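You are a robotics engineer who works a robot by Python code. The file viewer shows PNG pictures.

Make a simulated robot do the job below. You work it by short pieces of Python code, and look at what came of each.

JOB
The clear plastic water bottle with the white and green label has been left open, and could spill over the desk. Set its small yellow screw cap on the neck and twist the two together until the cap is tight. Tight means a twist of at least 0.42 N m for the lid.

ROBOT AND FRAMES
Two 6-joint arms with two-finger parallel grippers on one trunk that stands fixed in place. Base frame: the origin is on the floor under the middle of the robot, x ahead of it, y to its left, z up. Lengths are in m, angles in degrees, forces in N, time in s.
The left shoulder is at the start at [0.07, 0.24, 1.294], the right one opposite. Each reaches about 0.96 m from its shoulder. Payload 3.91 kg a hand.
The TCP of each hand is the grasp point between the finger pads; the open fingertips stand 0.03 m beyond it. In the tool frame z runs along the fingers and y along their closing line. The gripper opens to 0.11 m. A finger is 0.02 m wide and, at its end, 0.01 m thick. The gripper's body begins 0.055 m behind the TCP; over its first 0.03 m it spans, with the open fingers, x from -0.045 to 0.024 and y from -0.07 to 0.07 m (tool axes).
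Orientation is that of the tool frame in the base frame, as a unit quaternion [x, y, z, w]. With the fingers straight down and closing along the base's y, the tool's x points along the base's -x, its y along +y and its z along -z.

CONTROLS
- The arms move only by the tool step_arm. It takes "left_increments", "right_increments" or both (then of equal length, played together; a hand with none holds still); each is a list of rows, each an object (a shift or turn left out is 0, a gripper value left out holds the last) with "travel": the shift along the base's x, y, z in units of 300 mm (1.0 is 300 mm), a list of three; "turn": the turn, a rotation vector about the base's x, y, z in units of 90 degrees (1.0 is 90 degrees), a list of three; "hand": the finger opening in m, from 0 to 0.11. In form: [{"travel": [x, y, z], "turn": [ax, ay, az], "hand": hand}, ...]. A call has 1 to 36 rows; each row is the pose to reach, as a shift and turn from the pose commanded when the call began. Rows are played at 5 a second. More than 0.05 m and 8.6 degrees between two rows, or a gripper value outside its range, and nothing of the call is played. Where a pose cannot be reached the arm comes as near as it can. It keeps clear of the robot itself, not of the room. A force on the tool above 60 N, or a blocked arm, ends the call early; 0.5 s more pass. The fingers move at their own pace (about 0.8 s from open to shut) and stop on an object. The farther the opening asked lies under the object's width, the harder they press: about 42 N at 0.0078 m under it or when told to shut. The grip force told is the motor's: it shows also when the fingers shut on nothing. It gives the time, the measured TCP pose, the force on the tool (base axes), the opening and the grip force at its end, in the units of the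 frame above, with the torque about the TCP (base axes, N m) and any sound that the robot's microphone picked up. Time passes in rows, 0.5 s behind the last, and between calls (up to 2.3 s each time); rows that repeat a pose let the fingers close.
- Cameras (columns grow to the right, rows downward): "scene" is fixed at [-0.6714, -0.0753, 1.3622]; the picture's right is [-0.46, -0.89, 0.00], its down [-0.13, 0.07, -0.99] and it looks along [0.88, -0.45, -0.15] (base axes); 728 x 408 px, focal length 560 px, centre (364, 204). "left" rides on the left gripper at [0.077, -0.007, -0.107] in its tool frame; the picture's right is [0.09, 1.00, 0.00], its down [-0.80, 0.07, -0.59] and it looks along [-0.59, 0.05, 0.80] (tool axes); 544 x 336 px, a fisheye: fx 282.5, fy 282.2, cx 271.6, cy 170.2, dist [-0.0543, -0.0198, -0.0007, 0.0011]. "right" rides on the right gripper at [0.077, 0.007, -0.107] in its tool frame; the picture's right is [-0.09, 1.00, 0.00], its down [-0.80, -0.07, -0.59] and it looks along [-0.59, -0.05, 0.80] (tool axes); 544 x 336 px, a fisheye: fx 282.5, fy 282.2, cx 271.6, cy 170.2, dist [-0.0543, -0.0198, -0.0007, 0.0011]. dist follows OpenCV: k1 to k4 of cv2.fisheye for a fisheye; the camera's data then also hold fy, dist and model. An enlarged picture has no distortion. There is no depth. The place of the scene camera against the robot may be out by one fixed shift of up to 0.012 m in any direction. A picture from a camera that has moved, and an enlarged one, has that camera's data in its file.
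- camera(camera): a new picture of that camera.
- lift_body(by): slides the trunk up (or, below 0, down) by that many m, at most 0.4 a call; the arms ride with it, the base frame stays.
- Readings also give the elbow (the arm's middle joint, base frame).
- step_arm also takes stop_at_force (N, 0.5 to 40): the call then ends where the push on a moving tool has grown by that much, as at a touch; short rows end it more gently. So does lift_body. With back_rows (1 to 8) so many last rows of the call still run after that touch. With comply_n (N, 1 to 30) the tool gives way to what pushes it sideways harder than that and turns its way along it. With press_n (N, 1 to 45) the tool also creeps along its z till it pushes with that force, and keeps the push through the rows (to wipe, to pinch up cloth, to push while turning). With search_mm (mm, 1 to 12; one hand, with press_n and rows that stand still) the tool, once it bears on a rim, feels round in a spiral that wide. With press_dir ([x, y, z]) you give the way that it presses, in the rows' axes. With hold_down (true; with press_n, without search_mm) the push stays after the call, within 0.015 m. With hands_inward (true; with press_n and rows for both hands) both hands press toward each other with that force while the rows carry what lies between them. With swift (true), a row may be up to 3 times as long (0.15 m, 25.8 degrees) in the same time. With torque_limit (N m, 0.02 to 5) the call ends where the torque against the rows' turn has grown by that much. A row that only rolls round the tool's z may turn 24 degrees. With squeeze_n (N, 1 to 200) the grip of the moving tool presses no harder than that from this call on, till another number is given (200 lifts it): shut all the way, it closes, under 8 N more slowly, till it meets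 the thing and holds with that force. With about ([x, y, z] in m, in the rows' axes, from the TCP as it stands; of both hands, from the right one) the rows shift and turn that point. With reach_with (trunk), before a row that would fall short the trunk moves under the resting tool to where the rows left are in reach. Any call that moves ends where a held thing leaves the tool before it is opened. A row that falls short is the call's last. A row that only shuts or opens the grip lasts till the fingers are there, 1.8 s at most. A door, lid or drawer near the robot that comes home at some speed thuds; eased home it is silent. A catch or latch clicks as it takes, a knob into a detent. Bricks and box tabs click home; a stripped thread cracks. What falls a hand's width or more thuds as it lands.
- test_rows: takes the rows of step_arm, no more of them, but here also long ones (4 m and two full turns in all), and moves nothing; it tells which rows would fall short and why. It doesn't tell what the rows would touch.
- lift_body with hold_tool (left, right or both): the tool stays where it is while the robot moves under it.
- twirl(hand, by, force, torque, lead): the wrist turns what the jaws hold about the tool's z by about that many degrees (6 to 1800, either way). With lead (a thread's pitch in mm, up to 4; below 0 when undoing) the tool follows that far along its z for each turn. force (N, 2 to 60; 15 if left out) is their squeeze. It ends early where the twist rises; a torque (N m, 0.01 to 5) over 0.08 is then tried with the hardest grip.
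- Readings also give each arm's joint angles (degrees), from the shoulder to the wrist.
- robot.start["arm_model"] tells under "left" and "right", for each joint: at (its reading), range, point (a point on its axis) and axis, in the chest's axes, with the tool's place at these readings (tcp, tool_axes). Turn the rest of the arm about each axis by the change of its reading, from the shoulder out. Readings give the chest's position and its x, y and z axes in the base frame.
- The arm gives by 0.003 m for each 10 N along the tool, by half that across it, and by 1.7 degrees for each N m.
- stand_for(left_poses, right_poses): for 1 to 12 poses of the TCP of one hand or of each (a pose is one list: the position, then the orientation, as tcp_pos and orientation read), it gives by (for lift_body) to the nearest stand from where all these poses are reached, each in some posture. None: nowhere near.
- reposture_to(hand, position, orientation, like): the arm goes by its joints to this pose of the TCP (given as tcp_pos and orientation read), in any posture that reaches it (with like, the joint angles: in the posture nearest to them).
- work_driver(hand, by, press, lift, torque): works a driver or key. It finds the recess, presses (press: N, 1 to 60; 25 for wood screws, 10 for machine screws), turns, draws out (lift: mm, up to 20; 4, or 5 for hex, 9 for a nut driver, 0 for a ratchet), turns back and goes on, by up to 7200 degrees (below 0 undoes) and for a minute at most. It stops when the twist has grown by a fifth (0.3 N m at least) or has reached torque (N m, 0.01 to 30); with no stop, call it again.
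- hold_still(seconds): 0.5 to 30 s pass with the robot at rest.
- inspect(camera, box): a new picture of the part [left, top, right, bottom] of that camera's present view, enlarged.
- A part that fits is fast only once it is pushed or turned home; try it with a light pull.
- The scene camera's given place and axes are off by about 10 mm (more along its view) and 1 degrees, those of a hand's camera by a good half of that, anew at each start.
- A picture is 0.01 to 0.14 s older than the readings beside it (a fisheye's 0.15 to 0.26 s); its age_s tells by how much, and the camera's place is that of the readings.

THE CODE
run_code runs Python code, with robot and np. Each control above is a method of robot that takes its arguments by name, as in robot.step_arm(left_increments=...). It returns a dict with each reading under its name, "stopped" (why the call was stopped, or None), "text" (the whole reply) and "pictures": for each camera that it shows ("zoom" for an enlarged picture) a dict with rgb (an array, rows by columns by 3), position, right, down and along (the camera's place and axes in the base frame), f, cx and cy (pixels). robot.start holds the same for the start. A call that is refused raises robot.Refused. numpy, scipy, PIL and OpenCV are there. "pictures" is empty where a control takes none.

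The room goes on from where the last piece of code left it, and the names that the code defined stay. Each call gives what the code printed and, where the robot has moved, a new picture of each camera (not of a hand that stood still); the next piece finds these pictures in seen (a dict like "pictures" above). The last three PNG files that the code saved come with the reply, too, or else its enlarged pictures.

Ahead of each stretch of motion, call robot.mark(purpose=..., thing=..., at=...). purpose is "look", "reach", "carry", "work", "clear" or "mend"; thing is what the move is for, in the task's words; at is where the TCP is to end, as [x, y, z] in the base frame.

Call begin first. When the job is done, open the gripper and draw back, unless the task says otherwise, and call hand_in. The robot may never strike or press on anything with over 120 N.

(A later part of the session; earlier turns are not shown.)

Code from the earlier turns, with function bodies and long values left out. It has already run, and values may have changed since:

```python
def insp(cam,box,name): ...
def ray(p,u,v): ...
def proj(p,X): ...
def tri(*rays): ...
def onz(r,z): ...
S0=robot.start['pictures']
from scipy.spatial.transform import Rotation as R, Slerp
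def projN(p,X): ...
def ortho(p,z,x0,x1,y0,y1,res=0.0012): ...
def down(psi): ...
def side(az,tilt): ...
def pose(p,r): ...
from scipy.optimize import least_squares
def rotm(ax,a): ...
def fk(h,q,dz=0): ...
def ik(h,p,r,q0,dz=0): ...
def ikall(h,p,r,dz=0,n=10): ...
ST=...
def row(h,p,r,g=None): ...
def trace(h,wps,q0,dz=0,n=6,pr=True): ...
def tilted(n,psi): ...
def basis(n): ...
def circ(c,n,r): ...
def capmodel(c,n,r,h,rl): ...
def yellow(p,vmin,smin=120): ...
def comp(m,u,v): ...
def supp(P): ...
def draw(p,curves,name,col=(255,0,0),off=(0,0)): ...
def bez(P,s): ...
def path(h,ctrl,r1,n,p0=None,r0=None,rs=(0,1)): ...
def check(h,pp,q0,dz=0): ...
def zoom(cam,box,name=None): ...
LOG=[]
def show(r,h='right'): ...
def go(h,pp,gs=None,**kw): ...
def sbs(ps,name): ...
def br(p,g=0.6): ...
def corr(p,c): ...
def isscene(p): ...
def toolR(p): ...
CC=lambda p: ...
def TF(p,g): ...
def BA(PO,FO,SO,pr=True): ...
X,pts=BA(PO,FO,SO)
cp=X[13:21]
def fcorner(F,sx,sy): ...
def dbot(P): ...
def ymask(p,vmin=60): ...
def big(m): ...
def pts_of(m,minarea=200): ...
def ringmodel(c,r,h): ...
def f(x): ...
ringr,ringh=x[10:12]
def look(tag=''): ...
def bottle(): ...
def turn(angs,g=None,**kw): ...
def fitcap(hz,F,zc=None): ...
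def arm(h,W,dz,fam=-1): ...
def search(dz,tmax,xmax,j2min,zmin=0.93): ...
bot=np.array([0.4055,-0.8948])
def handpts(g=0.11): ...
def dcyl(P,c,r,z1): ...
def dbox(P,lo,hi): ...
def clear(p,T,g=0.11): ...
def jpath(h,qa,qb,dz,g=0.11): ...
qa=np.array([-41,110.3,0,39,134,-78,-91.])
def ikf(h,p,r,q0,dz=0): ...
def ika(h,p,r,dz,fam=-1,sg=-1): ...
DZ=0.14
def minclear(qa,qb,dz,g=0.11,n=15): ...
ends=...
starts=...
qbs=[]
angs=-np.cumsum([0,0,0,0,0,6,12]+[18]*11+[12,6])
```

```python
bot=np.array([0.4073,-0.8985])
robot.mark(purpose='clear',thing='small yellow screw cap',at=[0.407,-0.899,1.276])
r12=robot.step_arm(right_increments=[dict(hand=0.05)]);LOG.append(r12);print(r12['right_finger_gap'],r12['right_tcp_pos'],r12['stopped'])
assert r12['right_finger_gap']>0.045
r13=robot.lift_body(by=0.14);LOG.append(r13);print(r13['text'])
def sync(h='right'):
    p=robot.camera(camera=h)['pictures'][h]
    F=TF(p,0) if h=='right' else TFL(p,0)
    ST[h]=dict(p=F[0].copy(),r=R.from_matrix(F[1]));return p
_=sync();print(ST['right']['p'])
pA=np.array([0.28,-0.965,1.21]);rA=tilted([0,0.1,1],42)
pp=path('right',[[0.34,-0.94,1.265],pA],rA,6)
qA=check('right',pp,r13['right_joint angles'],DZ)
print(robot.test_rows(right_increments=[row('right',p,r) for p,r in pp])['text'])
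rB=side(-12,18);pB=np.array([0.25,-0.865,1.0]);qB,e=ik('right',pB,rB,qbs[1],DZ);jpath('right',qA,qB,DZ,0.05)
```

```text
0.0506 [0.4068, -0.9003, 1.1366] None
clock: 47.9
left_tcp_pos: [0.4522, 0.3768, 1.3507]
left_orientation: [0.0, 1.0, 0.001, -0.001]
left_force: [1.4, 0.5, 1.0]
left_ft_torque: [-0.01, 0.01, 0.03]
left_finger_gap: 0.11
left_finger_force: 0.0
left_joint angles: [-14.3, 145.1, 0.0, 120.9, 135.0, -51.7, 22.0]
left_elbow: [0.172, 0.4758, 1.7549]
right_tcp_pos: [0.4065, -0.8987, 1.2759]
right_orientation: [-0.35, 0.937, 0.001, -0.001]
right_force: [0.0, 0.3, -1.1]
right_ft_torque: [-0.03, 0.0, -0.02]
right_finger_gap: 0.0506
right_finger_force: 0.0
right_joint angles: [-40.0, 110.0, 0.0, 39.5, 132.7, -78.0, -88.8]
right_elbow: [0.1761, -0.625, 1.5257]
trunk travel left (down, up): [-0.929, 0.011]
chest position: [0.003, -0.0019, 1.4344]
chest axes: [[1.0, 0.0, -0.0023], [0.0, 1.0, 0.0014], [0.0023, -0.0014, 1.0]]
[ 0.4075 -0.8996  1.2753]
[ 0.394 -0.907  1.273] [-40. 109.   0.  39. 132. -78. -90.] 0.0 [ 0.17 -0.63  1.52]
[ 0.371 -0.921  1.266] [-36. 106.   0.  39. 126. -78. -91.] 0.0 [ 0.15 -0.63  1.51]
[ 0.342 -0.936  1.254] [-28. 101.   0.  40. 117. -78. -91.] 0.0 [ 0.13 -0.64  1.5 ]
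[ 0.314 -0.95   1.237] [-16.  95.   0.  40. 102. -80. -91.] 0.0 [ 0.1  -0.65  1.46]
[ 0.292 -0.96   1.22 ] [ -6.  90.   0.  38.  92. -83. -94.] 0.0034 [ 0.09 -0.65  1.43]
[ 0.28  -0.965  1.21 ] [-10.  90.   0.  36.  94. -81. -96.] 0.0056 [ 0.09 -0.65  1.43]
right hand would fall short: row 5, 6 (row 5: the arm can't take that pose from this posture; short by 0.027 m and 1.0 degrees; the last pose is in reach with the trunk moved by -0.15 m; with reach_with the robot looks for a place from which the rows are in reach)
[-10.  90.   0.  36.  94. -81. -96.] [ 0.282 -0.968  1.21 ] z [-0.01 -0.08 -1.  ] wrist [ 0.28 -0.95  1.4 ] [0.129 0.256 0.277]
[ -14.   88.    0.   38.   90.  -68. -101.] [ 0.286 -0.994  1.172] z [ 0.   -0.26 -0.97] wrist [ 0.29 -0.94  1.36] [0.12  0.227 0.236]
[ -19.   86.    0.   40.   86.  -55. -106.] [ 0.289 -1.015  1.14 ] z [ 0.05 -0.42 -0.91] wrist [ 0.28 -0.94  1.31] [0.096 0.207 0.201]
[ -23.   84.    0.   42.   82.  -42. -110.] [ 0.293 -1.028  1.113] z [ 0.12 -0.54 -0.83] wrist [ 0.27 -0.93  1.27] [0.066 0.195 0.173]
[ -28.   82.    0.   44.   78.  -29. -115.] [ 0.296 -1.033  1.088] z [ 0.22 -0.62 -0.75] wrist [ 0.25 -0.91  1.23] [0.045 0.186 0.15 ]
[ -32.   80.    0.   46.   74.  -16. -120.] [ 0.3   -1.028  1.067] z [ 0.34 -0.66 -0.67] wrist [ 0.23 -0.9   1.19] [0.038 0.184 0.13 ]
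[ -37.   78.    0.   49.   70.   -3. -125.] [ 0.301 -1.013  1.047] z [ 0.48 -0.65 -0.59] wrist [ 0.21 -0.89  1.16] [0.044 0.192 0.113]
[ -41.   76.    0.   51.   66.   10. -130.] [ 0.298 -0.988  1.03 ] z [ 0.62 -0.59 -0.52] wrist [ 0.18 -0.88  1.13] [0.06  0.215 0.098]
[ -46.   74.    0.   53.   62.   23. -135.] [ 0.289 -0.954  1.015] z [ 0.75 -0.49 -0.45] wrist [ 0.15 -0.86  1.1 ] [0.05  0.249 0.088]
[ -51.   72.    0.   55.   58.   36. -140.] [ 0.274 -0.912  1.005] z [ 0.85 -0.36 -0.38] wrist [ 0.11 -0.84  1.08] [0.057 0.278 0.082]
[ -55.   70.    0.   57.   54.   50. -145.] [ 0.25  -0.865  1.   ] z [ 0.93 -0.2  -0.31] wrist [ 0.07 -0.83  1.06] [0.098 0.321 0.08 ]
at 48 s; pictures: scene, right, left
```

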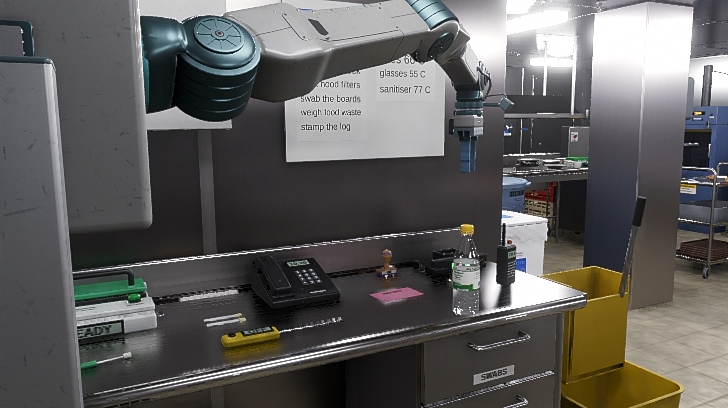

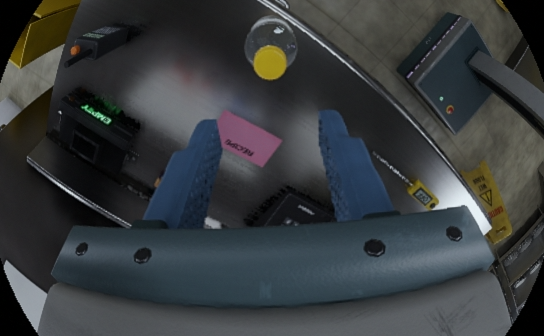

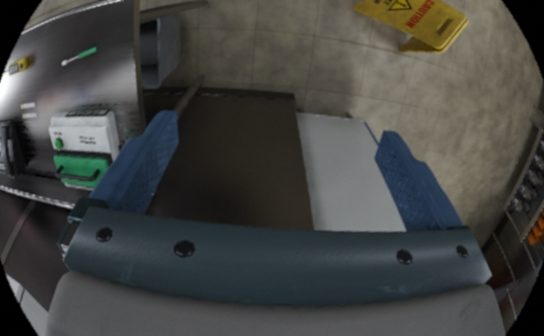

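```python
q0=np.array(r13['right_joint angles']);qA=np.array([-53,101.5,0,31,138,-62,-98.])
P0,T0_,_=fk('right',q0,DZ);dP=ST['right']['p']-P0;dR=ST['right']['r']*R.from_matrix(T0_).inv();print(dP,dR.as_rotvec(degrees=True))
pp=[]
for t in np.linspace(0,1,7)[1:]:
    s=0.25*t+0.75*(3*t*t-2*t**3);P,T,_=fk('right',q0+(qA-q0)*s,DZ);pp.append((P+dP,dR*R.from_matrix(T)));print(P.round(3),clear(P,T,0.05).round(3))
t=robot.test_rows(right_increments=[row('right',p,r) for p,r in pp])['text'];print(t)
if 'every row' in t:
    robot.mark(purpose='reach',thing='clear plastic water bottle',at=[0.407,-0.899,0.99])
    r14=go('right',pp);show(r14)
    jpath('right',np.array(r14['right_joint angles']),qB,DZ,0.05)
```

```text
[ 0.0039 -0.0009 -0.0028] [ 0.0113  0.022  -0.0558]
[ 0.397 -0.907  1.267] [0.119 0.253 0.335]
[ 0.383 -0.924  1.248] [0.1   0.238 0.314]
[ 0.362 -0.944  1.226] [0.084 0.224 0.291]
[ 0.339 -0.964  1.206] [0.087 0.216 0.269]
[ 0.318 -0.98   1.192] [0.102 0.216 0.254]
[ 0.306 -0.989  1.185] [0.114 0.218 0.247]
every row is in reach
stopped None
{'clock': 49.8, 'right_tcp_pos': [0.3072, -0.9918, 1.1813], 'right_orientation': [-0.321, 0.943, -0.09, -0.013], 'right_force': [-0.7, 0.2, 0.4], 'right_ft_torque': [0.03, -0.04, 0.0], 'right_finger_gap': 0.0506, 'right_finger_force': 0.2, 'right_joint angles': [-53.2, 101.5, 0.0, 30.7, 138.5, -62.1, -98.5], 'right_elbow': [0.1487, -0.6443, 1.4676], "right joints allow a turn about the tool's z of": [270.0, -70.0], 'chest position': [0.0025, -0.0019, 1.4344]}
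[-53. 102.   0.  31. 138. -62. -98.] [ 0.305 -0.99   1.186] z [ 0.03 -0.18 -0.98] wrist [ 0.3  -0.96  1.37] [0.115 0.218 0.247]
[ -53.   98.    0.   33.  130.  -51. -103.] [ 0.277 -1.018  1.157] z [ 0.01 -0.34 -0.94] wrist [ 0.27 -0.95  1.34] [0.118 0.221 0.219]
[ -54.   95.    0.   36.  122.  -40. -108.] [ 0.255 -1.041  1.133] z [ 0.02 -0.47 -0.88] wrist [ 0.25 -0.95  1.3 ] [0.123 0.221 0.202]
[ -54.   92.    0.   38.  113.  -29. -112.] [ 0.24  -1.055  1.112] z [ 0.07 -0.58 -0.81] wrist [ 0.23 -0.94  1.27] [0.113 0.23  0.189]
[ -54.   89.    0.   41.  105.  -17. -117.] [ 0.232 -1.061  1.093] z [ 0.16 -0.66 -0.73] wrist [ 0.2  -0.93  1.23] [0.106 0.24  0.173]
[ -54.   86.    0.   44.   96.   -6. -122.] [ 0.231 -1.056  1.074] z [ 0.28 -0.7  -0.66] wrist [ 0.18 -0.92  1.2 ] [0.103 0.24  0.155]
[ -54.   83.    0.   46.   88.    5. -126.] [ 0.235 -1.04   1.056] z [ 0.42 -0.69 -0.59] wrist [ 0.16 -0.91  1.17] [0.106 0.24  0.136]
[ -54.   79.    0.   49.   80.   16. -131.] [ 0.242 -1.012  1.039] z [ 0.57 -0.63 -0.52] wrist [ 0.13 -0.89  1.14] [0.111 0.247 0.117]
[ -55.   76.    0.   51.   71.   27. -136.] [ 0.248 -0.972  1.023] z [ 0.71 -0.53 -0.46] wrist [ 0.11 -0.87  1.11] [0.096 0.269 0.101]
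[ -55.   73.    0.   54.   63.   38. -140.] [ 0.252 -0.923  1.009] z [ 0.84 -0.38 -0.39] wrist [ 0.09 -0.85  1.08] [0.078 0.291 0.088]
[ -55.   70.    0.   57.   54.   50. -145.] [ 0.25  -0.865  1.   ] z [ 0.93 -0.2  -0.31] wrist [ 0.07 -0.83  1.06] [0.098 0.321 0.08 ]
at 50 s; pictures: scene, right
```

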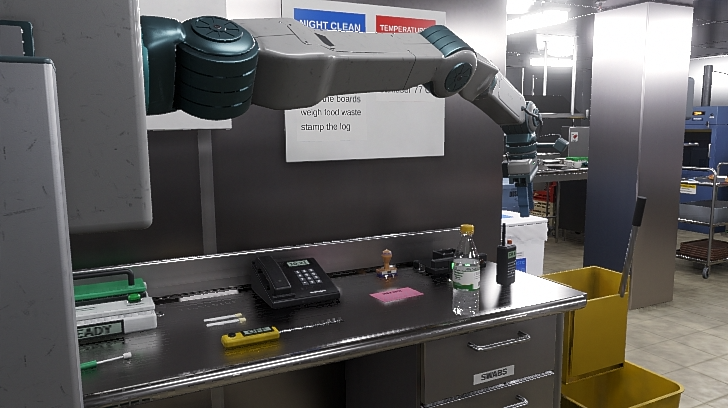

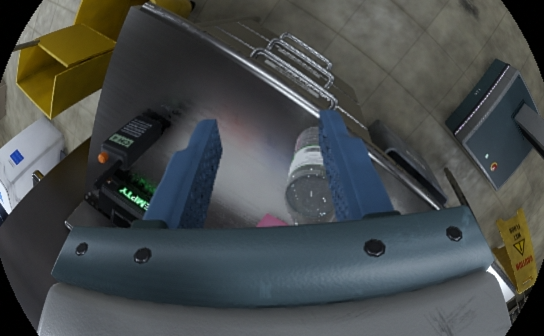

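```python
r15=robot.reposture_to(hand='right',position=[float(a) for a in pB],orientation=[float(a) for a in rB.as_quat()],like=[float(a) for a in qB]);LOG.append(r15);show(r15)
R15=sync();print(ST['right']['p'],pB,(ST['right']['r']*rB.inv()).as_rotvec(degrees=True))
ST['right']=dict(p=pB.copy(),r=rB)
hz=zoom('right',[190,0,350,150])
draw(CC(hz),[circ(np.r_[bot,z],[0,0,1],0.0325) for z in(0.905,0.955,1.015)],'a.png')
```

```text
stopped None
{'clock': 53.0, 'right_tcp_pos': [0.2492, -0.8647, 0.9991], 'right_orientation': [0.805, -0.088, 0.583, 0.061], 'right_force': [-0.7, 0.1, 0.3], 'right_ft_torque': [-0.01, 0.0, -0.03], 'right_finger_gap': 0.0506, 'right_finger_force': 0.1, 'right_joint angles': [-56.8, 70.9, 0.0, 57.6, 56.7, 50.1, -145.8], 'right_elbow': [-0.0313, -0.6273, 1.3438], 'chest position': [0.001, -0.0015, 1.4341]}
[ 0.25   -0.8641  1.0006] [ 0.25  -0.865  1.   ] [ 0.2212  0.1107 -0.1881]
at 53 s; pictures: scene, right, a.png
```

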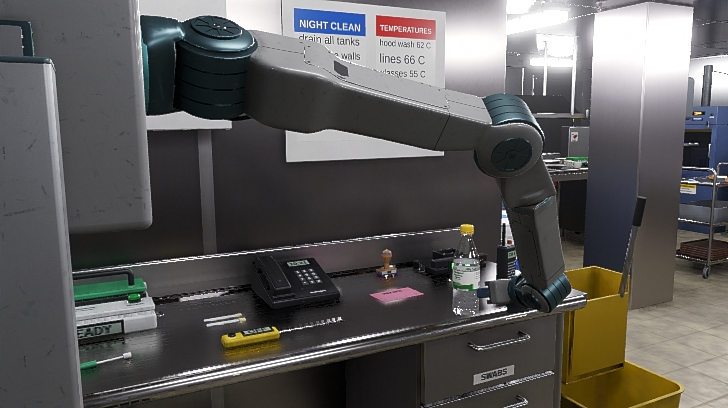

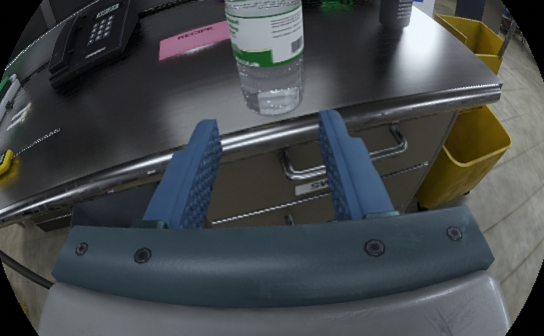

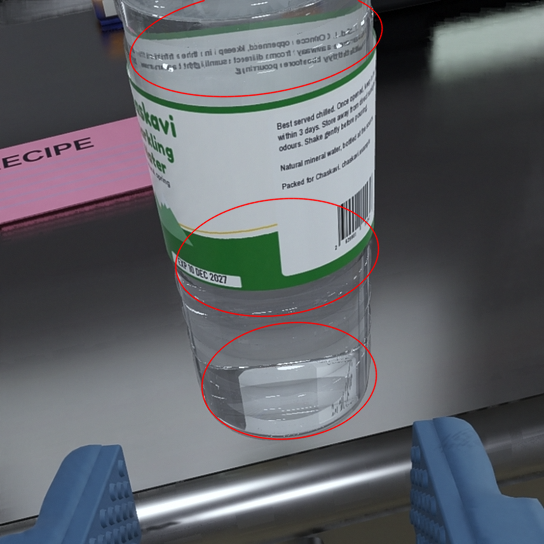

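```python
rS=side(-14,14);pS=np.r_[bot+[0,0.001],0.99]
ppA=path('right',[pS-[0.07,-0.017,-0.005],pS],rS,9)
qS=check('right',ppA,r15['right_joint angles'],DZ)
pM=np.array([0.50,-0.015,1.05]);rM=side(78,14)
ppC=path('right',[pS+[0,0,0.085],[0.46,-0.72,1.07],[0.50,-0.25,1.05],pM],rM,28,p0=pS,r0=rS,rs=(0.12,1))
qM=check('right',ppC,qS,DZ)
print(np.round([np.linalg.norm(a[0]-b[0]) for a,b in zip(ppC[:-1],ppC[1:])],3))
print(robot.test_rows(right_increments=[row('right',p,r) for p,r in ppA[2::3]+ppC+[(pM,side(100,14))]])['text'])
rL=side(-75,0);capM=np.r_[pM[:2],1.17]
pLh=capM-rL.apply([0,0,0.12])+[0,0,0.01]
qL=ika('left',pLh,rL,DZ);print(qL)
for s in np.linspace(0,1,9):
    q=np.array(r15['left_joint angles'])*(1-s)+qL*s;P,T,J=fk('left',q,DZ);print(q.round(0),P.round(3),J[3].round(2),(P+handpts()@T.T).min(0).round(2),(P+handpts()@T.T).max(0).round(2))
for az in(-70,-75,-80,-100,-110):
    p=capM-side(az,0).apply([0,0,0.018]);print(az,ika('left',p,side(az,0),DZ).round(0),robot.stand_for(left_poses=[pose(p,side(az,0))])['text'])
```

```text
[ 0.259 -0.867  0.999] [ -53.   70.    0.   56.   52.   48. -144.] 0.0 [-0.03 -0.62  1.33]
[ 0.276 -0.87   0.998] [ -48.   69.    0.   55.   48.   46. -142.] 0.0 [-0.03 -0.62  1.32]
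[ 0.297 -0.874  0.997] [ -42.   67.    0.   53.   42.   44. -139.] 0.0 [-0.02 -0.62  1.3 ]
[ 0.321 -0.878  0.996] [ -36.   66.    0.   50.   35.   41. -135.] 0.0 [-0.01 -0.61  1.29]
[ 0.345 -0.883  0.994] [ -28.   64.    0.   47.   26.   40. -131.] 0.0 [ 0.   -0.61  1.27]
[ 0.367 -0.888  0.993] [ -21.   62.    0.   43.   18.   39. -127.] 0.0 [ 0.02 -0.6   1.25]
[ 0.386 -0.892  0.992] [ -15.   60.    0.   40.   10.   39. -123.] 0.0 [ 0.04 -0.6   1.23]
[ 0.4   -0.896  0.991] [ -10.   59.    0.   36.    5.   40. -121.] 0.0 [ 0.05 -0.59  1.22]
[ 0.407 -0.898  0.99 ] [  -7.   58.    0.   34.    2.   40. -120.] 0.0 [ 0.06 -0.59  1.22]
[ 0.407 -0.897  0.994] [  -8.   59.    0.   36.    3.   40. -120.] 0.0 [ 0.06 -0.59  1.22]
[ 0.408 -0.897  0.999] [ -10.   60.    0.   38.    5.   39. -121.] 0.0 [ 0.05 -0.59  1.23]
[ 0.408 -0.895  1.006] [ -12.   61.    0.   40.    8.   37. -122.] 0.0 [ 0.05 -0.6   1.24]
[ 0.409 -0.891  1.013] [ -15.   62.    0.   43.   12.   36. -124.] 0.0 [ 0.04 -0.6   1.24]
[ 0.411 -0.885  1.021] [ -19.   64.    0.   47.   18.   34. -126.] 0.0 [ 0.03 -0.61  1.26]
[ 0.413 -0.875  1.028] [ -21.   65.    0.   50.   20.   34. -127.] 0.0 [ 0.03 -0.61  1.27]
[ 0.416 -0.861  1.035] [ -23.   66.    0.   51.   19.   37. -126.] 0.0 [ 0.02 -0.62  1.28]
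[ 0.42  -0.843  1.042] [ -26.   68.    0.   54.   19.   39. -126.] 0.0 [ 0.02 -0.62  1.29]
[ 0.425 -0.819  1.047] [ -29.   69.    0.   57.   21.   41. -128.] 0.0 [ 0.02 -0.62  1.3 ]
[ 0.43  -0.789  1.052] [ -32.   71.    0.   62.   23.   42. -130.] 0.0 [ 0.02 -0.63  1.31]
[ 0.436 -0.753  1.055] [ -35.   73.    0.   67.   25.   43. -133.] 0.0 [ 0.02 -0.63  1.33]
[ 0.442 -0.712  1.058] [ -38.   75.    0.   72.   26.   43. -136.] 0.0 [ 0.02 -0.64  1.34]
[ 0.449 -0.665  1.059] [ -39.   76.    0.   78.   26.   42. -138.] 0.0 [ 0.02 -0.64  1.34]
[ 0.456 -0.614  1.06 ] [ -38.   75.    0.   84.   21.   39. -137.] 0.0 [ 0.02 -0.64  1.34]
[ 0.463 -0.559  1.06 ] [ -35.   72.    0.   89.   10.   35. -132.] 0.0 [ 0.01 -0.63  1.32]
[ 0.469 -0.501  1.059] [ -30.   66.    0.   94.   -7.   32. -121.] 0.0 [ 0.01 -0.62  1.28]
[ 0.475 -0.442  1.058] [ -25.   59.    0.   99.  -28.   32. -105.] 0.0 [ 0.   -0.59  1.24]
[ 0.481 -0.382  1.057] [-19.  51.   0. 103. -50.  35. -90.] 0.0 [ 0.   -0.56  1.19]
[ 0.486 -0.324  1.056] [-15.  43.   0. 105. -67.  41. -79.] 0.0 [ 0.01 -0.52  1.14]
[ 0.49  -0.269  1.054] [-11.  34.   0. 107. -79.  49. -72.] 0.0 [ 0.03 -0.47  1.1 ]
[ 0.493 -0.218  1.053] [ -8.  25.   0. 108. -88.  56. -70.] 0.0 [ 0.04 -0.41  1.06]
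[ 0.495 -0.171  1.052] [ -5.  17.   0. 108. -95.  63. -69.] 0.0 [ 0.06 -0.36  1.04]
[ 0.497 -0.13   1.051] [  -3.   10.    0.  107. -100.   69.  -69.] 0.0 [ 0.07 -0.32  1.03]
[ 0.499 -0.095  1.051] [  -1.    5.    0.  106. -105.   74.  -70.] 0.0 [ 0.08 -0.27  1.03]
[ 0.499 -0.066  1.05 ] [   0.    0.    0.  105. -108.   77.  -71.] 0.0 [ 0.09 -0.24  1.02]
[ 0.5   -0.043  1.05 ] [   1.   -3.    0.  103. -111.   80.  -72.] 0.0 [ 0.1  -0.22  1.03]
[ 0.5   -0.026  1.05 ] [   2.   -6.    0.  102. -112.   82.  -73.] 0.0 [ 0.1  -0.2   1.03]
[ 0.5   -0.015  1.05 ] [   2.   -7.    0.  102. -114.   83.  -74.] 0.0 [ 0.11 -0.19  1.03]
[0.005 0.007 0.008 0.01  0.012 0.016 0.02  0.025 0.031 0.036 0.042 0.047 0.052 0.056 0.058 0.06  0.06  0.058 0.055 0.051 0.047 0.041 0.035 0.029 0.023 0.017
 0.011]
every row is in reach
[  0.2882   9.9397   0.     117.717   91.5694 -72.1761 119.0731]
[-14. 145.   0. 121. 135. -52.  22.] [0.449 0.378 1.353] [0.17 0.47 1.76] [0.35 0.3  1.32] [0.51 0.45 1.58]
[-13. 128.   0. 120. 130. -54.  34.] [0.442 0.395 1.323] [0.15 0.56 1.68] [0.33 0.32 1.28] [0.52 0.5  1.56]
[-11. 111.   0. 120. 124. -57.  46.] [0.436 0.397 1.285] [0.12 0.62 1.58] [0.32 0.33 1.23] [0.52 0.53 1.51]
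[ -9.  95.   0. 120. 119. -59.  58.] [0.433 0.384 1.244] [0.1  0.65 1.46] [0.32 0.32 1.18] [0.52 0.55 1.46]
[ -7.  78.   0. 119. 113. -62.  70.] [0.435 0.353 1.206] [0.08 0.64 1.34] [0.32 0.3  1.14] [0.52 0.54 1.4 ]
[ -5.  61.   0. 119. 108. -64.  83.] [0.44  0.306 1.175] [0.07 0.6  1.23] [0.33 0.27 1.12] [0.52 0.52 1.34]
[ -3.  44.   0. 118. 103. -67.  95.] [0.448 0.246 1.158] [0.07 0.52 1.14] [0.35 0.21 1.1 ] [0.52 0.47 1.3 ]
[ -2.  27.   0. 118.  97. -70. 107.] [0.458 0.176 1.159] [0.08 0.42 1.07] [0.35 0.13 1.1 ] [0.53 0.41 1.29]
[  0.  10.   0. 118.  92. -72. 119.] [0.469 0.101 1.18 ] [0.09 0.31 1.03] [0.37 0.05 1.12] [0.54 0.33 1.28]
-70 [  1. -12.   0. 115.  70. -77. 116.] by: 0.0
-75 [  3. -11.   0. 113.  74. -81. 116.] by: 0.0
-80 [  6.  -9.   0. 110.  77. -84. 115.] by: 0.0
-100 [  15.   -7.    0.   98.   87. -100.  113.] by: 0.0
-110 [  20.   -8.    0.   91.   89. -109.  112.] by: 0.0
at 53 s; pictures: scene
```

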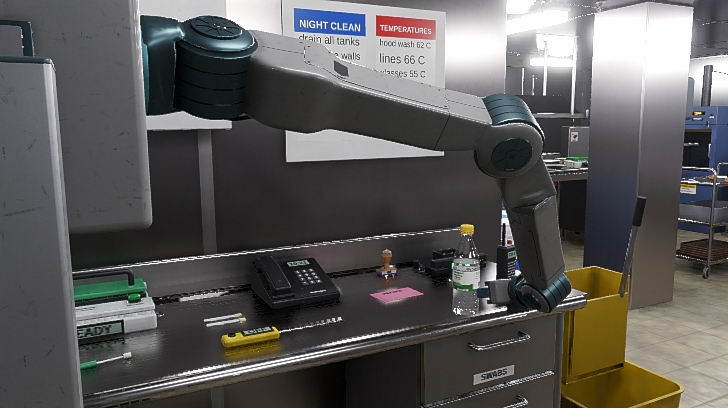

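```python
r16=go('right',ppA,[0.105]*9);show(r16)
R16=robot.camera(camera='right')['pictures']['right'];F16=TF(R16,r16['right_finger_gap']);print(F16[0],pS)
h16=zoom('right',[150,0,400,200]);sbs([br(h16,0.8)],'a.png')
draw(CC(h16),[circ(np.r_[bot,z],[0,0,1],0.0325) for z in(0.905,0.963,1.012)],'b.png')
_=zoom('scene',[430,215,530,325],'c.png')
```

```text
stopped None
{'clock': 55.2, 'right_tcp_pos': [0.4063, -0.8959, 0.989], 'right_orientation': [0.783, -0.096, 0.609, 0.074], 'right_force': [0.0, 0.2, 0.0], 'right_ft_torque': [0.04, -0.01, 0.0], 'right_finger_gap': 0.105, 'right_finger_force': 0.0, 'right_joint angles': [-9.1, 59.1, 0.0, 36.2, 3.8, 39.6, -120.7], 'right_elbow': [0.0561, -0.5954, 1.2222], "right joints allow a turn about the tool's z of": [290.0, -50.0], 'chest position': [0.0035, -0.0009, 1.434]}
[ 0.4069 -0.8954  0.9907] [ 0.4073 -0.8975  0.99  ]
at 55 s; pictures: scene, right, a.png, b.png, c.png
```

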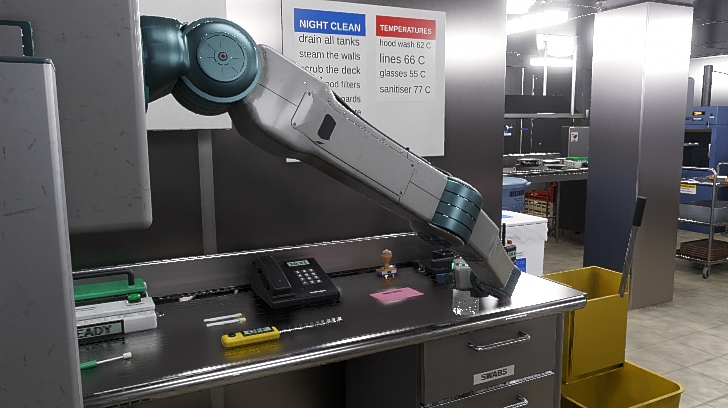

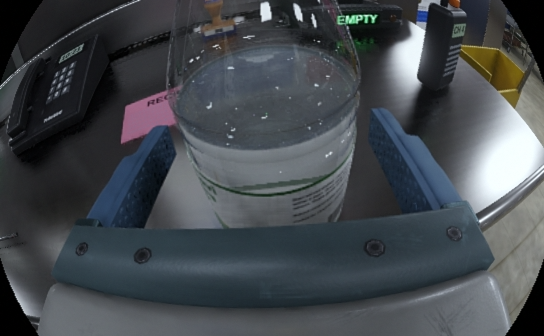

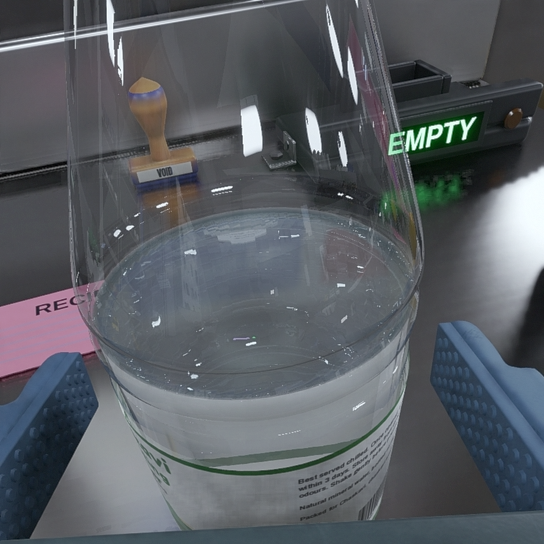

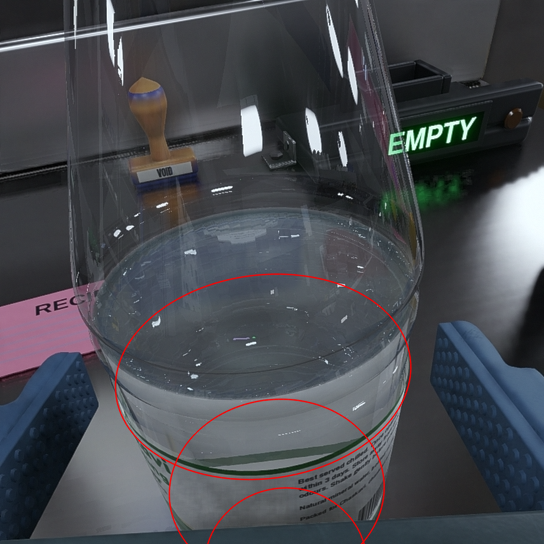

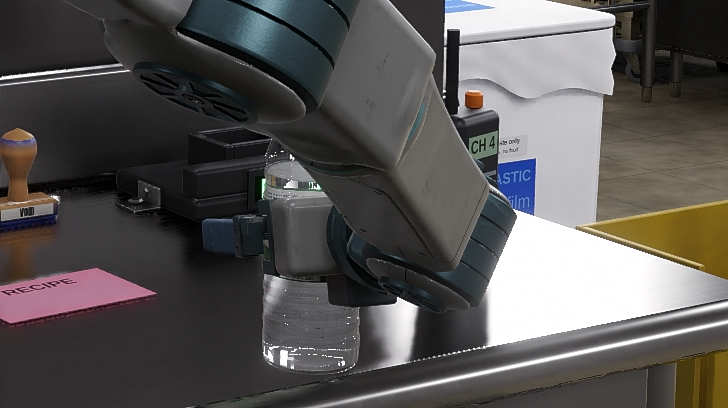

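```python
pS=pS+rS.apply([0,0.002,0])
r17=go('right',[(pS,rS)]*2,[0.075,0.0],squeeze_n=25);show(r17)
h17=zoom('right',[150,0,400,200]);sbs([br(h17,0.8)],'a.png');F17=TF(h17,r17['right_finger_gap']);print(F17[0])
_=zoom('scene',[430,215,530,325],'c.png')
```

```text
stopped None
{'clock': 57.6, 'right_tcp_pos': [0.4048, -0.8983, 0.9891], 'right_orientation': [0.783, -0.097, 0.61, 0.072], 'right_force': [0.0, 0.5, 0.2], 'right_ft_torque': [0.06, 0.0, 0.03], 'right_finger_gap': 0.0636, 'right_finger_force': 23.9, 'right_joint angles': [-8.0, 58.9, 0.0, 34.8, 2.2, 40.5, -119.5], 'right_elbow': [0.061, -0.5901, 1.2228], "right joints allow a turn about the tool's z of": [290.0, -50.0], 'chest position': [0.0031, -0.0007, 1.434]}
[ 0.4067 -0.8984  0.9894]
at 58 s; pictures: scene, right, a.png, c.png
```

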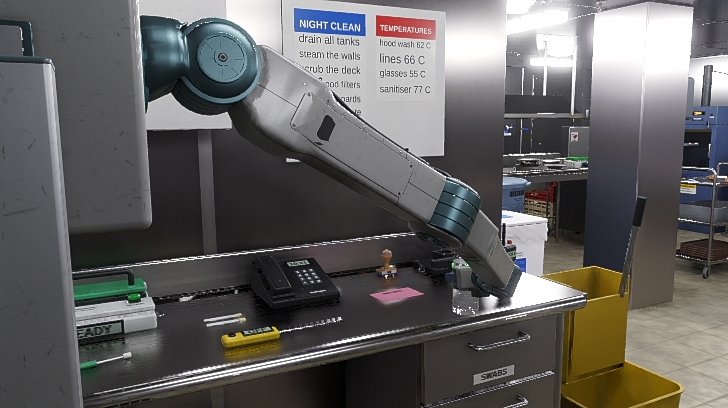

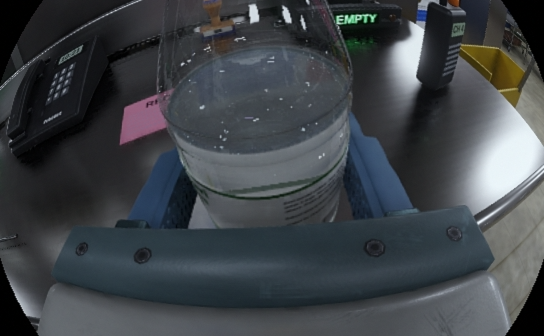

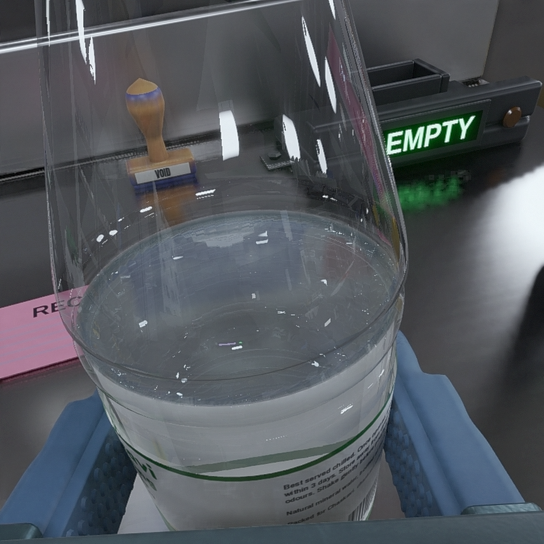

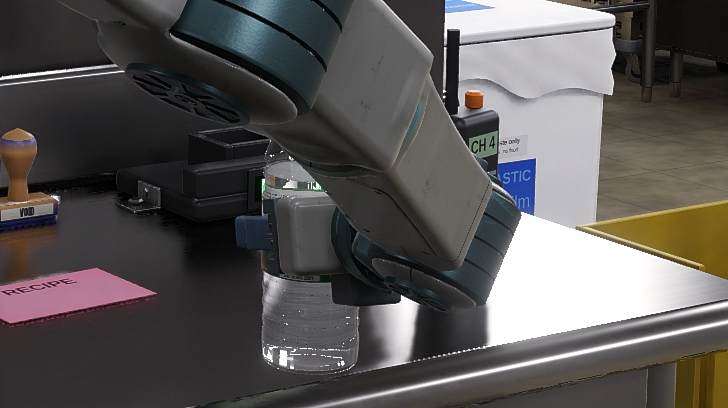

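```python
def apath(p0,r0,ctrl,r1,n,rs=(0,1)):
    ss=np.linspace(0,1,400);P=np.array([bez([p0]+list(ctrl),s) for s in ss]);L=np.r_[0,np.cumsum(np.linalg.norm(np.diff(P,axis=0),axis=1))];L/=L[-1]
    rv=(r1*r0.inv()).as_rotvec();out=[]
    for t in np.linspace(0,1,n+1)[1:]:
        s=0.12*t+0.88*(3*t*t-2*t**3);u=np.clip((s-rs[0])/(rs[1]-rs[0]),0,1)
        out.append((bez([p0]+list(ctrl),np.interp(s,L,ss)),R.from_rotvec(rv*u)*r0))
    return out
lL0=zoom('left',[130,95,200,165]);lR0=zoom('left',[360,115,430,185]);lD0=zoom('left',[10,30,150,190])
ppC=apath(pS,rS,[pS+[0,0,0.095],[0.45,-0.74,1.07],[0.49,-0.25,1.05],pM],rM,30,rs=(0.03,1))
print(np.round([np.linalg.norm(a[0]-b[0]) for a,b in zip(ppC[:-1],ppC[1:])],3),np.round([a[0][2] for a in ppC],3))
t=robot.test_rows(right_increments=[row('right',p,r) for p,r in ppC])['text'];print(t)
if 'every row' in t:
    robot.mark(purpose='carry',thing='clear plastic water bottle',at=[float(a) for a in pM])
    r18=go('right',ppC);show(r18)
    h18=zoom('right',[150,0,400,200]);sbs([br(h17,0.8),br(h18,0.8)],'a.png');F18=TF(h18,r18['right_finger_gap']);print(F18[0],(R.from_matrix(F18[1])*rM.inv()).as_rotvec(degrees=True))
    sbs([br(lL0),br(lR0)],'b.png')
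```

```text
[0.011 0.016 0.02  0.024 0.028 0.031 0.034 0.037 0.039 0.041 0.042 0.043 0.044 0.044 0.044 0.044 0.043 0.042 0.041 0.039 0.037 0.034 0.031 0.028 0.024 0.02
 0.016 0.011 0.006] [0.996 1.007 1.021 1.035 1.044 1.051 1.056 1.059 1.061 1.062 1.063 1.062 1.062 1.061 1.06  1.059 1.058 1.057 1.055 1.054 1.053 1.052 1.052 1.051 1.051 1.05
 1.05  1.05  1.05  1.05 ]
every row is in reach
stopped None
{'clock': 64.9, 'right_tcp_pos': [0.5005, -0.0152, 1.0499], 'right_orientation': [0.614, 0.496, 0.477, -0.387], 'right_force': [-0.2, -0.3, -4.2], 'right_ft_torque': [0.01, 0.0, -0.04], 'right_finger_gap': 0.0636, 'right_finger_force': 24.2, 'right_joint angles': [2.1, -7.1, 0.0, 102.3, -113.8, 83.6, -73.5], 'right_elbow': [0.1054, -0.1893, 1.0281], "right joints allow a turn about the tool's z of": [240.0, -90.0], 'chest position': [0.0045, 0.0015, 1.4339]}
[ 0.5002 -0.0142  1.0499] [-0.331   0.1493 -0.018 ]
at 65 s; pictures: scene, right, a.png, b.png
```

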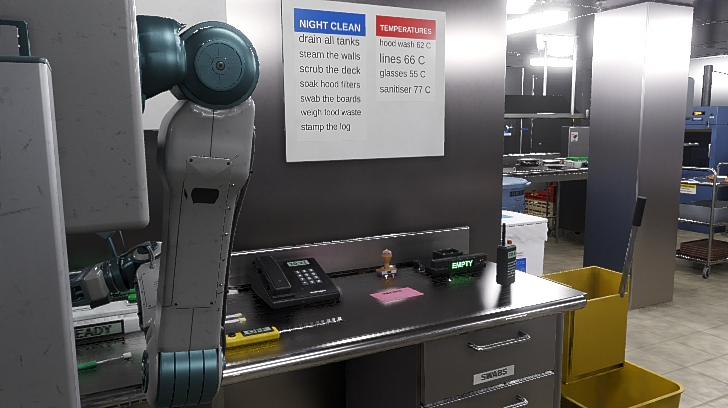

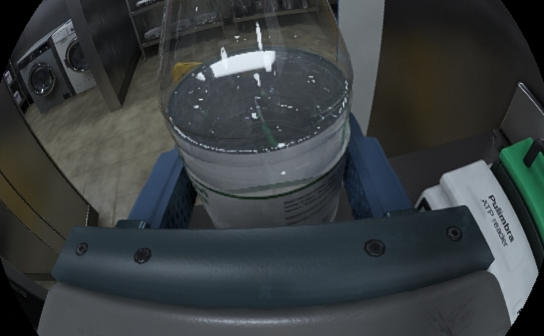

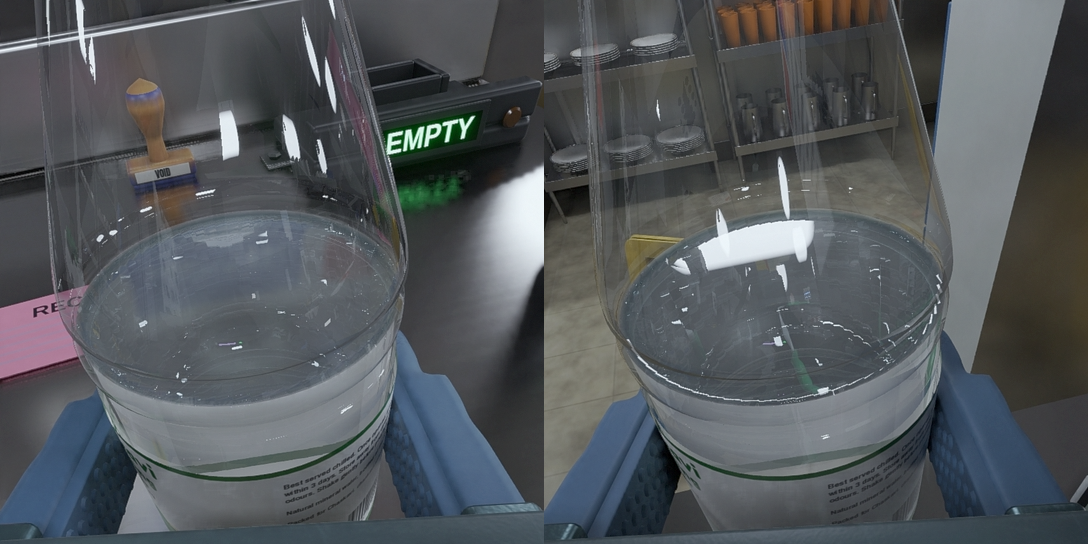

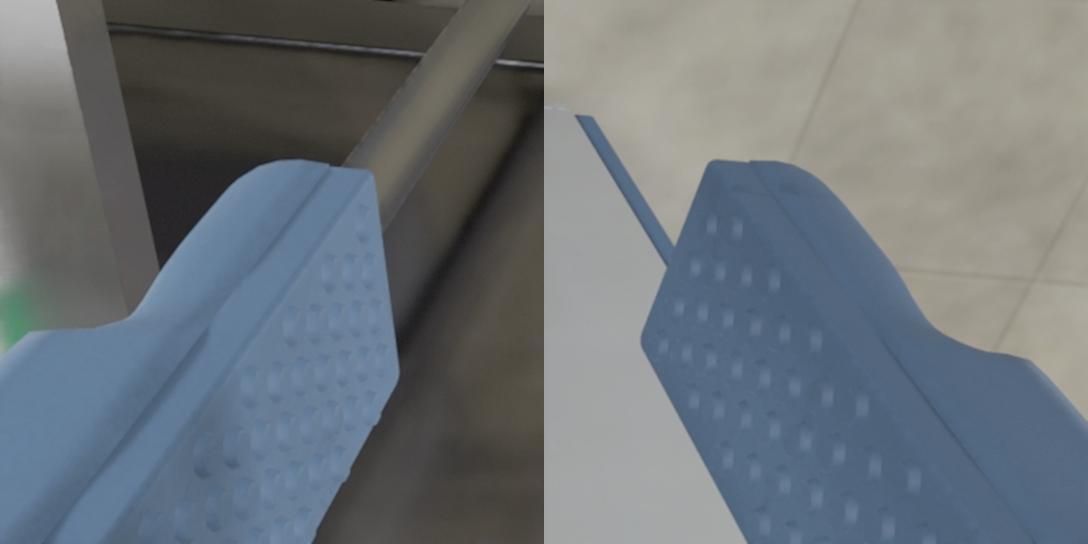

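```python
wl=[onz(ray(S0['left'],u,v),0) for u,v in((240,100),(330,127))];print(wl)
assert min(w[0] for w in wl)>0.75
capM=np.r_[pM[:2],1.171];rL=side(-76,0);pLh=capM-rL.apply([0,0,0.12])+[0,0,0.012]
qL=ika('left',pLh,rL,DZ)
robot.mark(purpose='reach',thing='small yellow screw cap',at=[float(a) for a in capM-rL.apply([0,0,0.018])+[0,0,0.006]])
r19=robot.reposture_to(hand='left',position=[float(a) for a in pLh],orientation=[float(a) for a in rL.as_quat()],like=[float(a) for a in qL]);LOG.append(r19);show(r19,'left');show(r19)
ST['left']=dict(p=pLh.copy(),r=rL)
l19=zoom('left',[230,45,330,145]);sbs([br(l19,0.8)],'a.png')
```

```text
[array([0.9195, 0.2576, 0.    ]), array([1.0303, 0.7393, 0.    ])]
Traceback (most recent call last):
  File "code45", line 7, in <module>
    r19=robot.reposture_to(hand='left',position=[float(a) for a in pLh],orientation=[float(a) for a in rL.as_quat()],like=[float(a) for a in qL]);LOG.append(r19);show(r19,'left');show(r19)
Refused: it found no way there; nothing moved
at 65 s; pictures: scene
```

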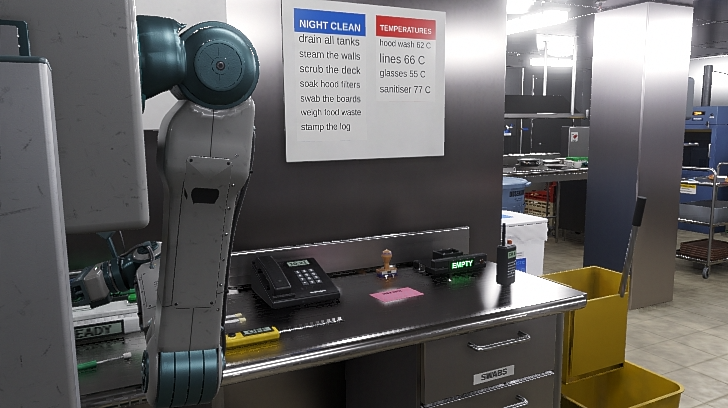

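```python
q0=np.array(r18['left_joint angles']);r19=None
for s in(0.75,0.65,0.55):
    q=q0+(qL-q0)*s;P,T,_=fk('left',q,DZ)
    try:
        r19=robot.reposture_to(hand='left',position=[float(a) for a in P],orientation=[float(a) for a in R.from_matrix(T).as_quat()],like=[float(a) for a in q]);break
    except robot.Refused as e:print(s,e)
if r19:
    LOG.append(r19);show(r19,'left');print(q,P)
    ST['left']=dict(p=P.copy(),r=R.from_matrix(T))
    pLh=capM-rL.apply([0,0,0.09])+[0,0,0.010]
    pp=path('left',[pLh-rL.apply([0,0,0.07]),pLh],rL,9)
    t=robot.test_rows(left_increments=[row('left',p,r) for p,r in pp+[(capM-side(az,0).apply([0,0,0.018])+[0,0,0.006],side(az,0)) for az in(-76,-85,-95,-105)]])['text'];print(t)
    if 'every row' in t and r19['stopped'] is None:
        r20=go('left',pp,list(np.linspace(0.10,0.05,9)));show(r20,'left')
        l20=zoom('left',[230,45,330,145]);sbs([br(l20,0.8)],'a.png')
        lL1=zoom('left',[180,95,250,165]);lR1=zoom('left',[305,105,375,175]);sbs([br(lL1),br(lR1)],'b.png')
```

```text
0.75 it found no way there; nothing moved
stopped None
{'clock': 69.9, 'left_tcp_pos': [0.4426, 0.2971, 1.1748], 'left_orientation': [-0.482, 0.725, -0.461, -0.17], 'left_force': [0.0, 0.4, -0.1], 'left_ft_torque': [-0.01, 0.02, 0.03], 'left_finger_gap': 0.11, 'left_finger_force': 0.0, 'left_joint angles': [-4.4, 57.8, 0.0, 119.3, 107.1, -65.1, 85.7], 'left_elbow': [0.0747, 0.5867, 1.2149], 'chest position': [0.004, 0.002, 1.4343]}
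[ -4.2334  57.4079   0.     118.5214 107.2489 -65.5647  85.2775] [0.4427 0.2964 1.174 ]
every row is in reach
stopped None
{'clock': 72.6, 'left_tcp_pos': [0.4777, 0.0708, 1.1793], 'left_orientation': [0.556, -0.437, 0.557, 0.435], 'left_force': [0.2, -0.1, 0.7], 'left_ft_torque': [0.01, 0.02, 0.0], 'left_finger_gap': 0.05, 'left_finger_force': 0.0, 'left_joint angles': [2.1, 3.1, 0.0, 116.6, 86.0, -76.5, 119.2], 'left_elbow': [0.1041, 0.2593, 1.0246], "left joints allow a turn about the tool's z of": [290.0, -50.0], 'chest position': [0.0036, 0.0004, 1.4335]}
at 73 s; pictures: scene, left, a.png, b.png
```

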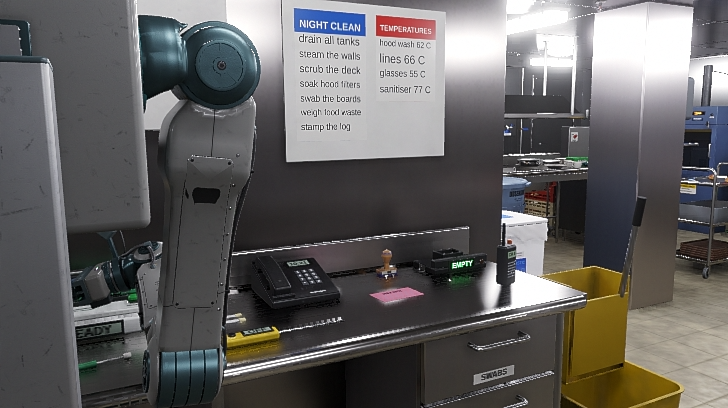

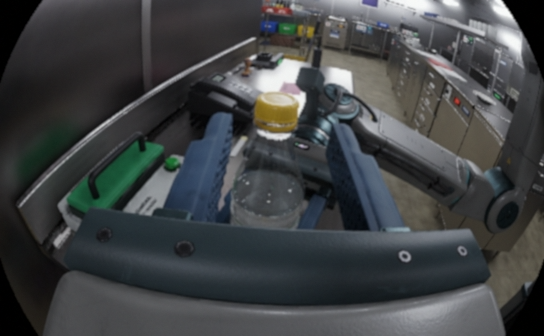

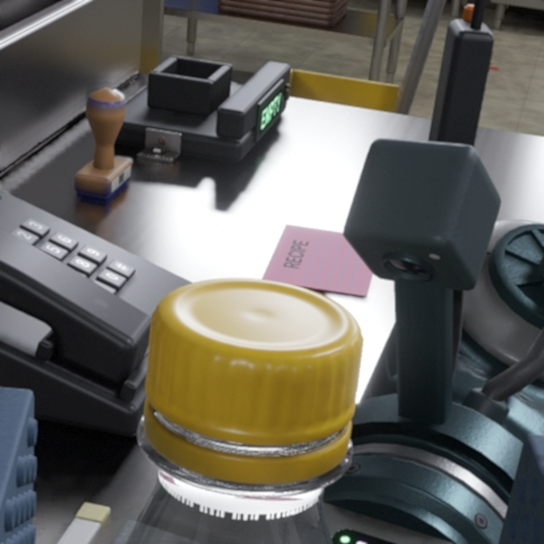

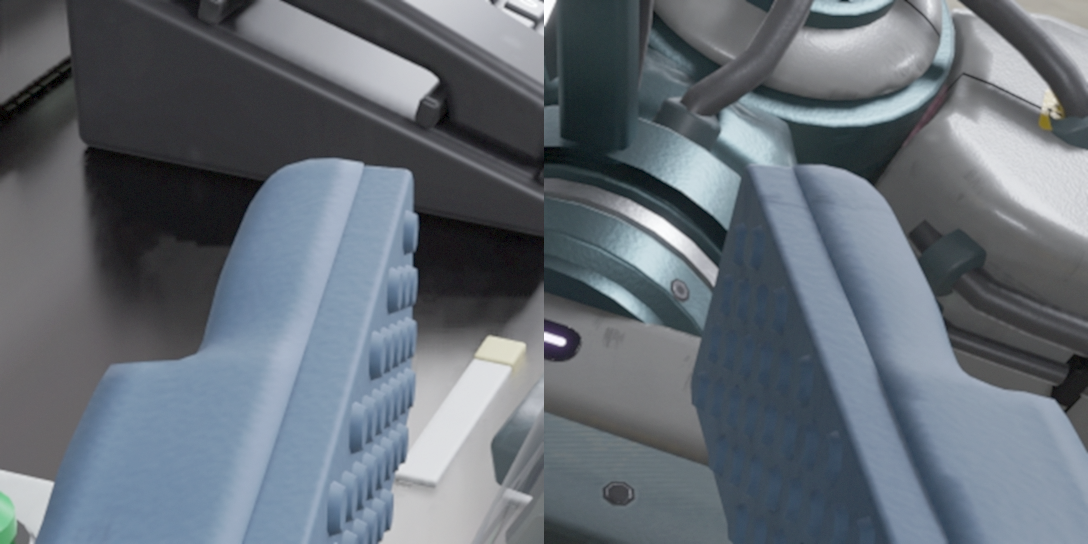

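```python
AL=lambda p:np.stack([p[k] for k in('right','down','along')],1)
ML=R.from_matrix([R.from_quat(robot.start['left_orientation']).as_matrix().T@AL(S0['left']),R.from_quat(r20['left_orientation']).as_matrix().T@AL(l20),R.from_quat(r17['left_orientation']).as_matrix().T@AL(lL0)]).mean().as_matrix()
def TFL(p,g): T=R.from_matrix(AL(p)@ML.T).as_matrix();return (p['position']-T@[0.077,-0.007,-0.107],T,g)
G0=TFL(lL0,0.11);G1=TFL(l20,0.05);print(G1[0],pLh,(R.from_matrix(G1[1])*rL.inv()).as_rotvec(degrees=True))
FOL=[(lL0,G0,1,-1,(374,170)),(lL0,G0,-1,-1,(400,375)),(lR0,G0,1,1,(165,159)),(lR0,G0,-1,1,(95,342)),(lL1,G1,1,-1,(412,169)),(lR1,G1,1,1,(203,165)),(lR1,G1,-1,1,(148,378))]
CL20=np.array([(145,425),(145,400),(147,375),(151,325),(157,305),(172,291),(200,281),(240,279),(280,283),(320,294),(348,311),(360,330),(363,350),(357,400),(351,440),(341,461),(318,476),(285,483),(245,484),(205,476),(172,460),(152,442)],float)
Fr=TF(robot.camera(camera='right')['pictures']['right'],0.0636)
capW=Fr[0]+Fr[1]@(F17[1].T@(np.r_[bot+[0,0.001],1.1104]-F17[0]));print('cap by right arm',capW)
def capring(c): return capmodel(c,[0,0,1],cp[5],cp[6]-0.0002,cp[7])+ringmodel(c-[0,0,0.0104],ringr,0.004)
def fitL(obs,usekin=True):
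    def f(x):
        c=x[:6];res=[c[:3]/[0.004,0.004,0.007],c[3:]/0.008]
        for p,F,sx,sy,uv in FOL:res.append((projN(corr(p,c),fcorner(F,sx,sy))-uv)/2.5)
        res.append((projN(corr(l20,c),pts['knob']+[0.003,-0.003,0])-[469,12])/5)
        for i,(p,F,C) in enumerate(obs):
            w=F[0]+F[1]@x[6+3*i:9+3*i]
            res.append((supp(projN(corr(p,c),np.vstack(capring(w))))-supp(C))[::6]/2)
            if usekin:res.append((w-capW)/[0.003,0.003,0.0015])
        return np.concatenate(res)
    s=least_squares(f,np.r_[np.zeros(6),np.ravel([F[1].T@(capW-F[0]) for p,F,C in obs])],x_scale=.002,loss='soft_l1')
    print(s.x,np.sqrt(np.diag(np.linalg.inv(s.jac.T@s.jac))),'\n',s.fun.round(1));return s.x
XL=fitL([(l20,G1,CL20)],False);print(G1[0]+G1[1]@XL[6:9])
XL=fitL([(l20,G1,CL20)]);capL=G1[0]+G1[1]@XL[6:9];print(capL)
draw(corr(l20,XL[:6]),[capring(capL)[i] for i in(0,2,4,5,6)],'a.png')
```

```text
[0.4776 0.0704 1.1787] [0.4782 0.0723 1.181 ] [ 0.156  -0.2276 -0.2959]
cap by right arm [ 0.4987 -0.0144  1.1714]
[-0.0047  0.0002  0.0091  0.0047  0.0011 -0.0081 -0.0093 -0.0001  0.088 ] [0.0005 0.0006 0.0003 0.0044 0.0033 0.002  0.0005 0.0002 0.0009] 
 [-1.2  0.1  1.3  0.6  0.1 -1.   0.  -0.4  0.1  0.7  0.2 -0.3 -0.2  0.   0.5 -0.  -0.2 -1.1 -0.5  3.6  0.2 -0.9  0.1 -0.2 -0.   0.2 -0.7 -0.8 -0.9  0.4  0.7
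  0.9  0.2  0.2 -0.5 -0.3 -0.5 -0.6 -0.5  0.3  1.1  0.5]
[ 0.4985 -0.0151  1.1692]
[-0.0047  0.0003  0.0091  0.0053  0.0011 -0.0081 -0.0091 -0.0001  0.0878] [0.0005 0.0006 0.0003 0.004  0.0033 0.002  0.0005 0.0002 0.0009] 
 [-1.2  0.1  1.3  0.7  0.1 -1.   0.1 -0.4  0.1  0.8  0.2 -0.3 -0.2  0.   0.5  0.  -0.2 -1.1 -0.5  3.6  0.2 -0.7  0.2 -0.2  0.   0.2 -0.7 -0.7 -0.9  0.5  0.8
  1.   0.3  0.3 -0.4 -0.2 -0.4 -0.5 -0.4  0.4  1.1  0.6 -0.  -0.1 -1.4]
[ 0.4985 -0.0149  1.1694]
at 73 s; pictures: a.png
```

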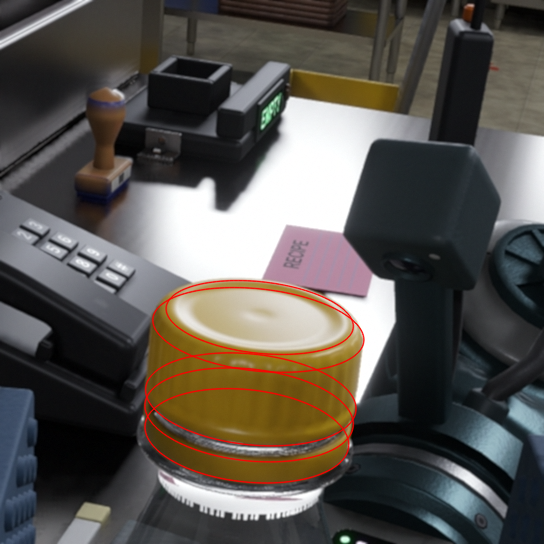

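```python
rL2=side(-73,0)
pG=capL-rL2.apply([-0.0065,0,0.017])+(ST['left']['p']-G1[0])
pp=path('left',[pG],rL2,6)
r21=go('left',pp,0.045);show(r21,'left')
l21=zoom('left',[215,105,345,215]);sbs([br(l21,0.8)],'a.png');G2=TFL(l21,r21['left_finger_gap']);print(G2[0],pG,G2[1].T@(capL-G2[0]))
draw(corr(l21,XL[:6]),[capring(capL)[i] for i in(0,2,4,5,6)],'b.png')
```

```text
stopped None
{'clock': 74.5, 'left_tcp_pos': [0.4937, 0.0013, 1.1788], 'left_orientation': [0.569, -0.418, 0.57, 0.42], 'left_force': [0.8, 0.0, 0.3], 'left_ft_torque': [0.04, -0.02, 0.01], 'left_finger_gap': 0.0449, 'left_finger_force': 0.1, 'left_joint angles': [2.4, -11.7, 0.0, 115.1, 71.7, -79.7, 117.3], 'left_elbow': [0.1039, 0.1579, 1.0346], "left joints allow a turn about the tool's z of": [290.0, -50.0], 'chest position': [0.0036, -0.0, 1.4335]}
[0.4933 0.0028 1.1786] [0.4942 0.0033 1.1782] [-0.0092  0.0001  0.0184]
at 74 s; pictures: scene, left, a.png, b.png
```

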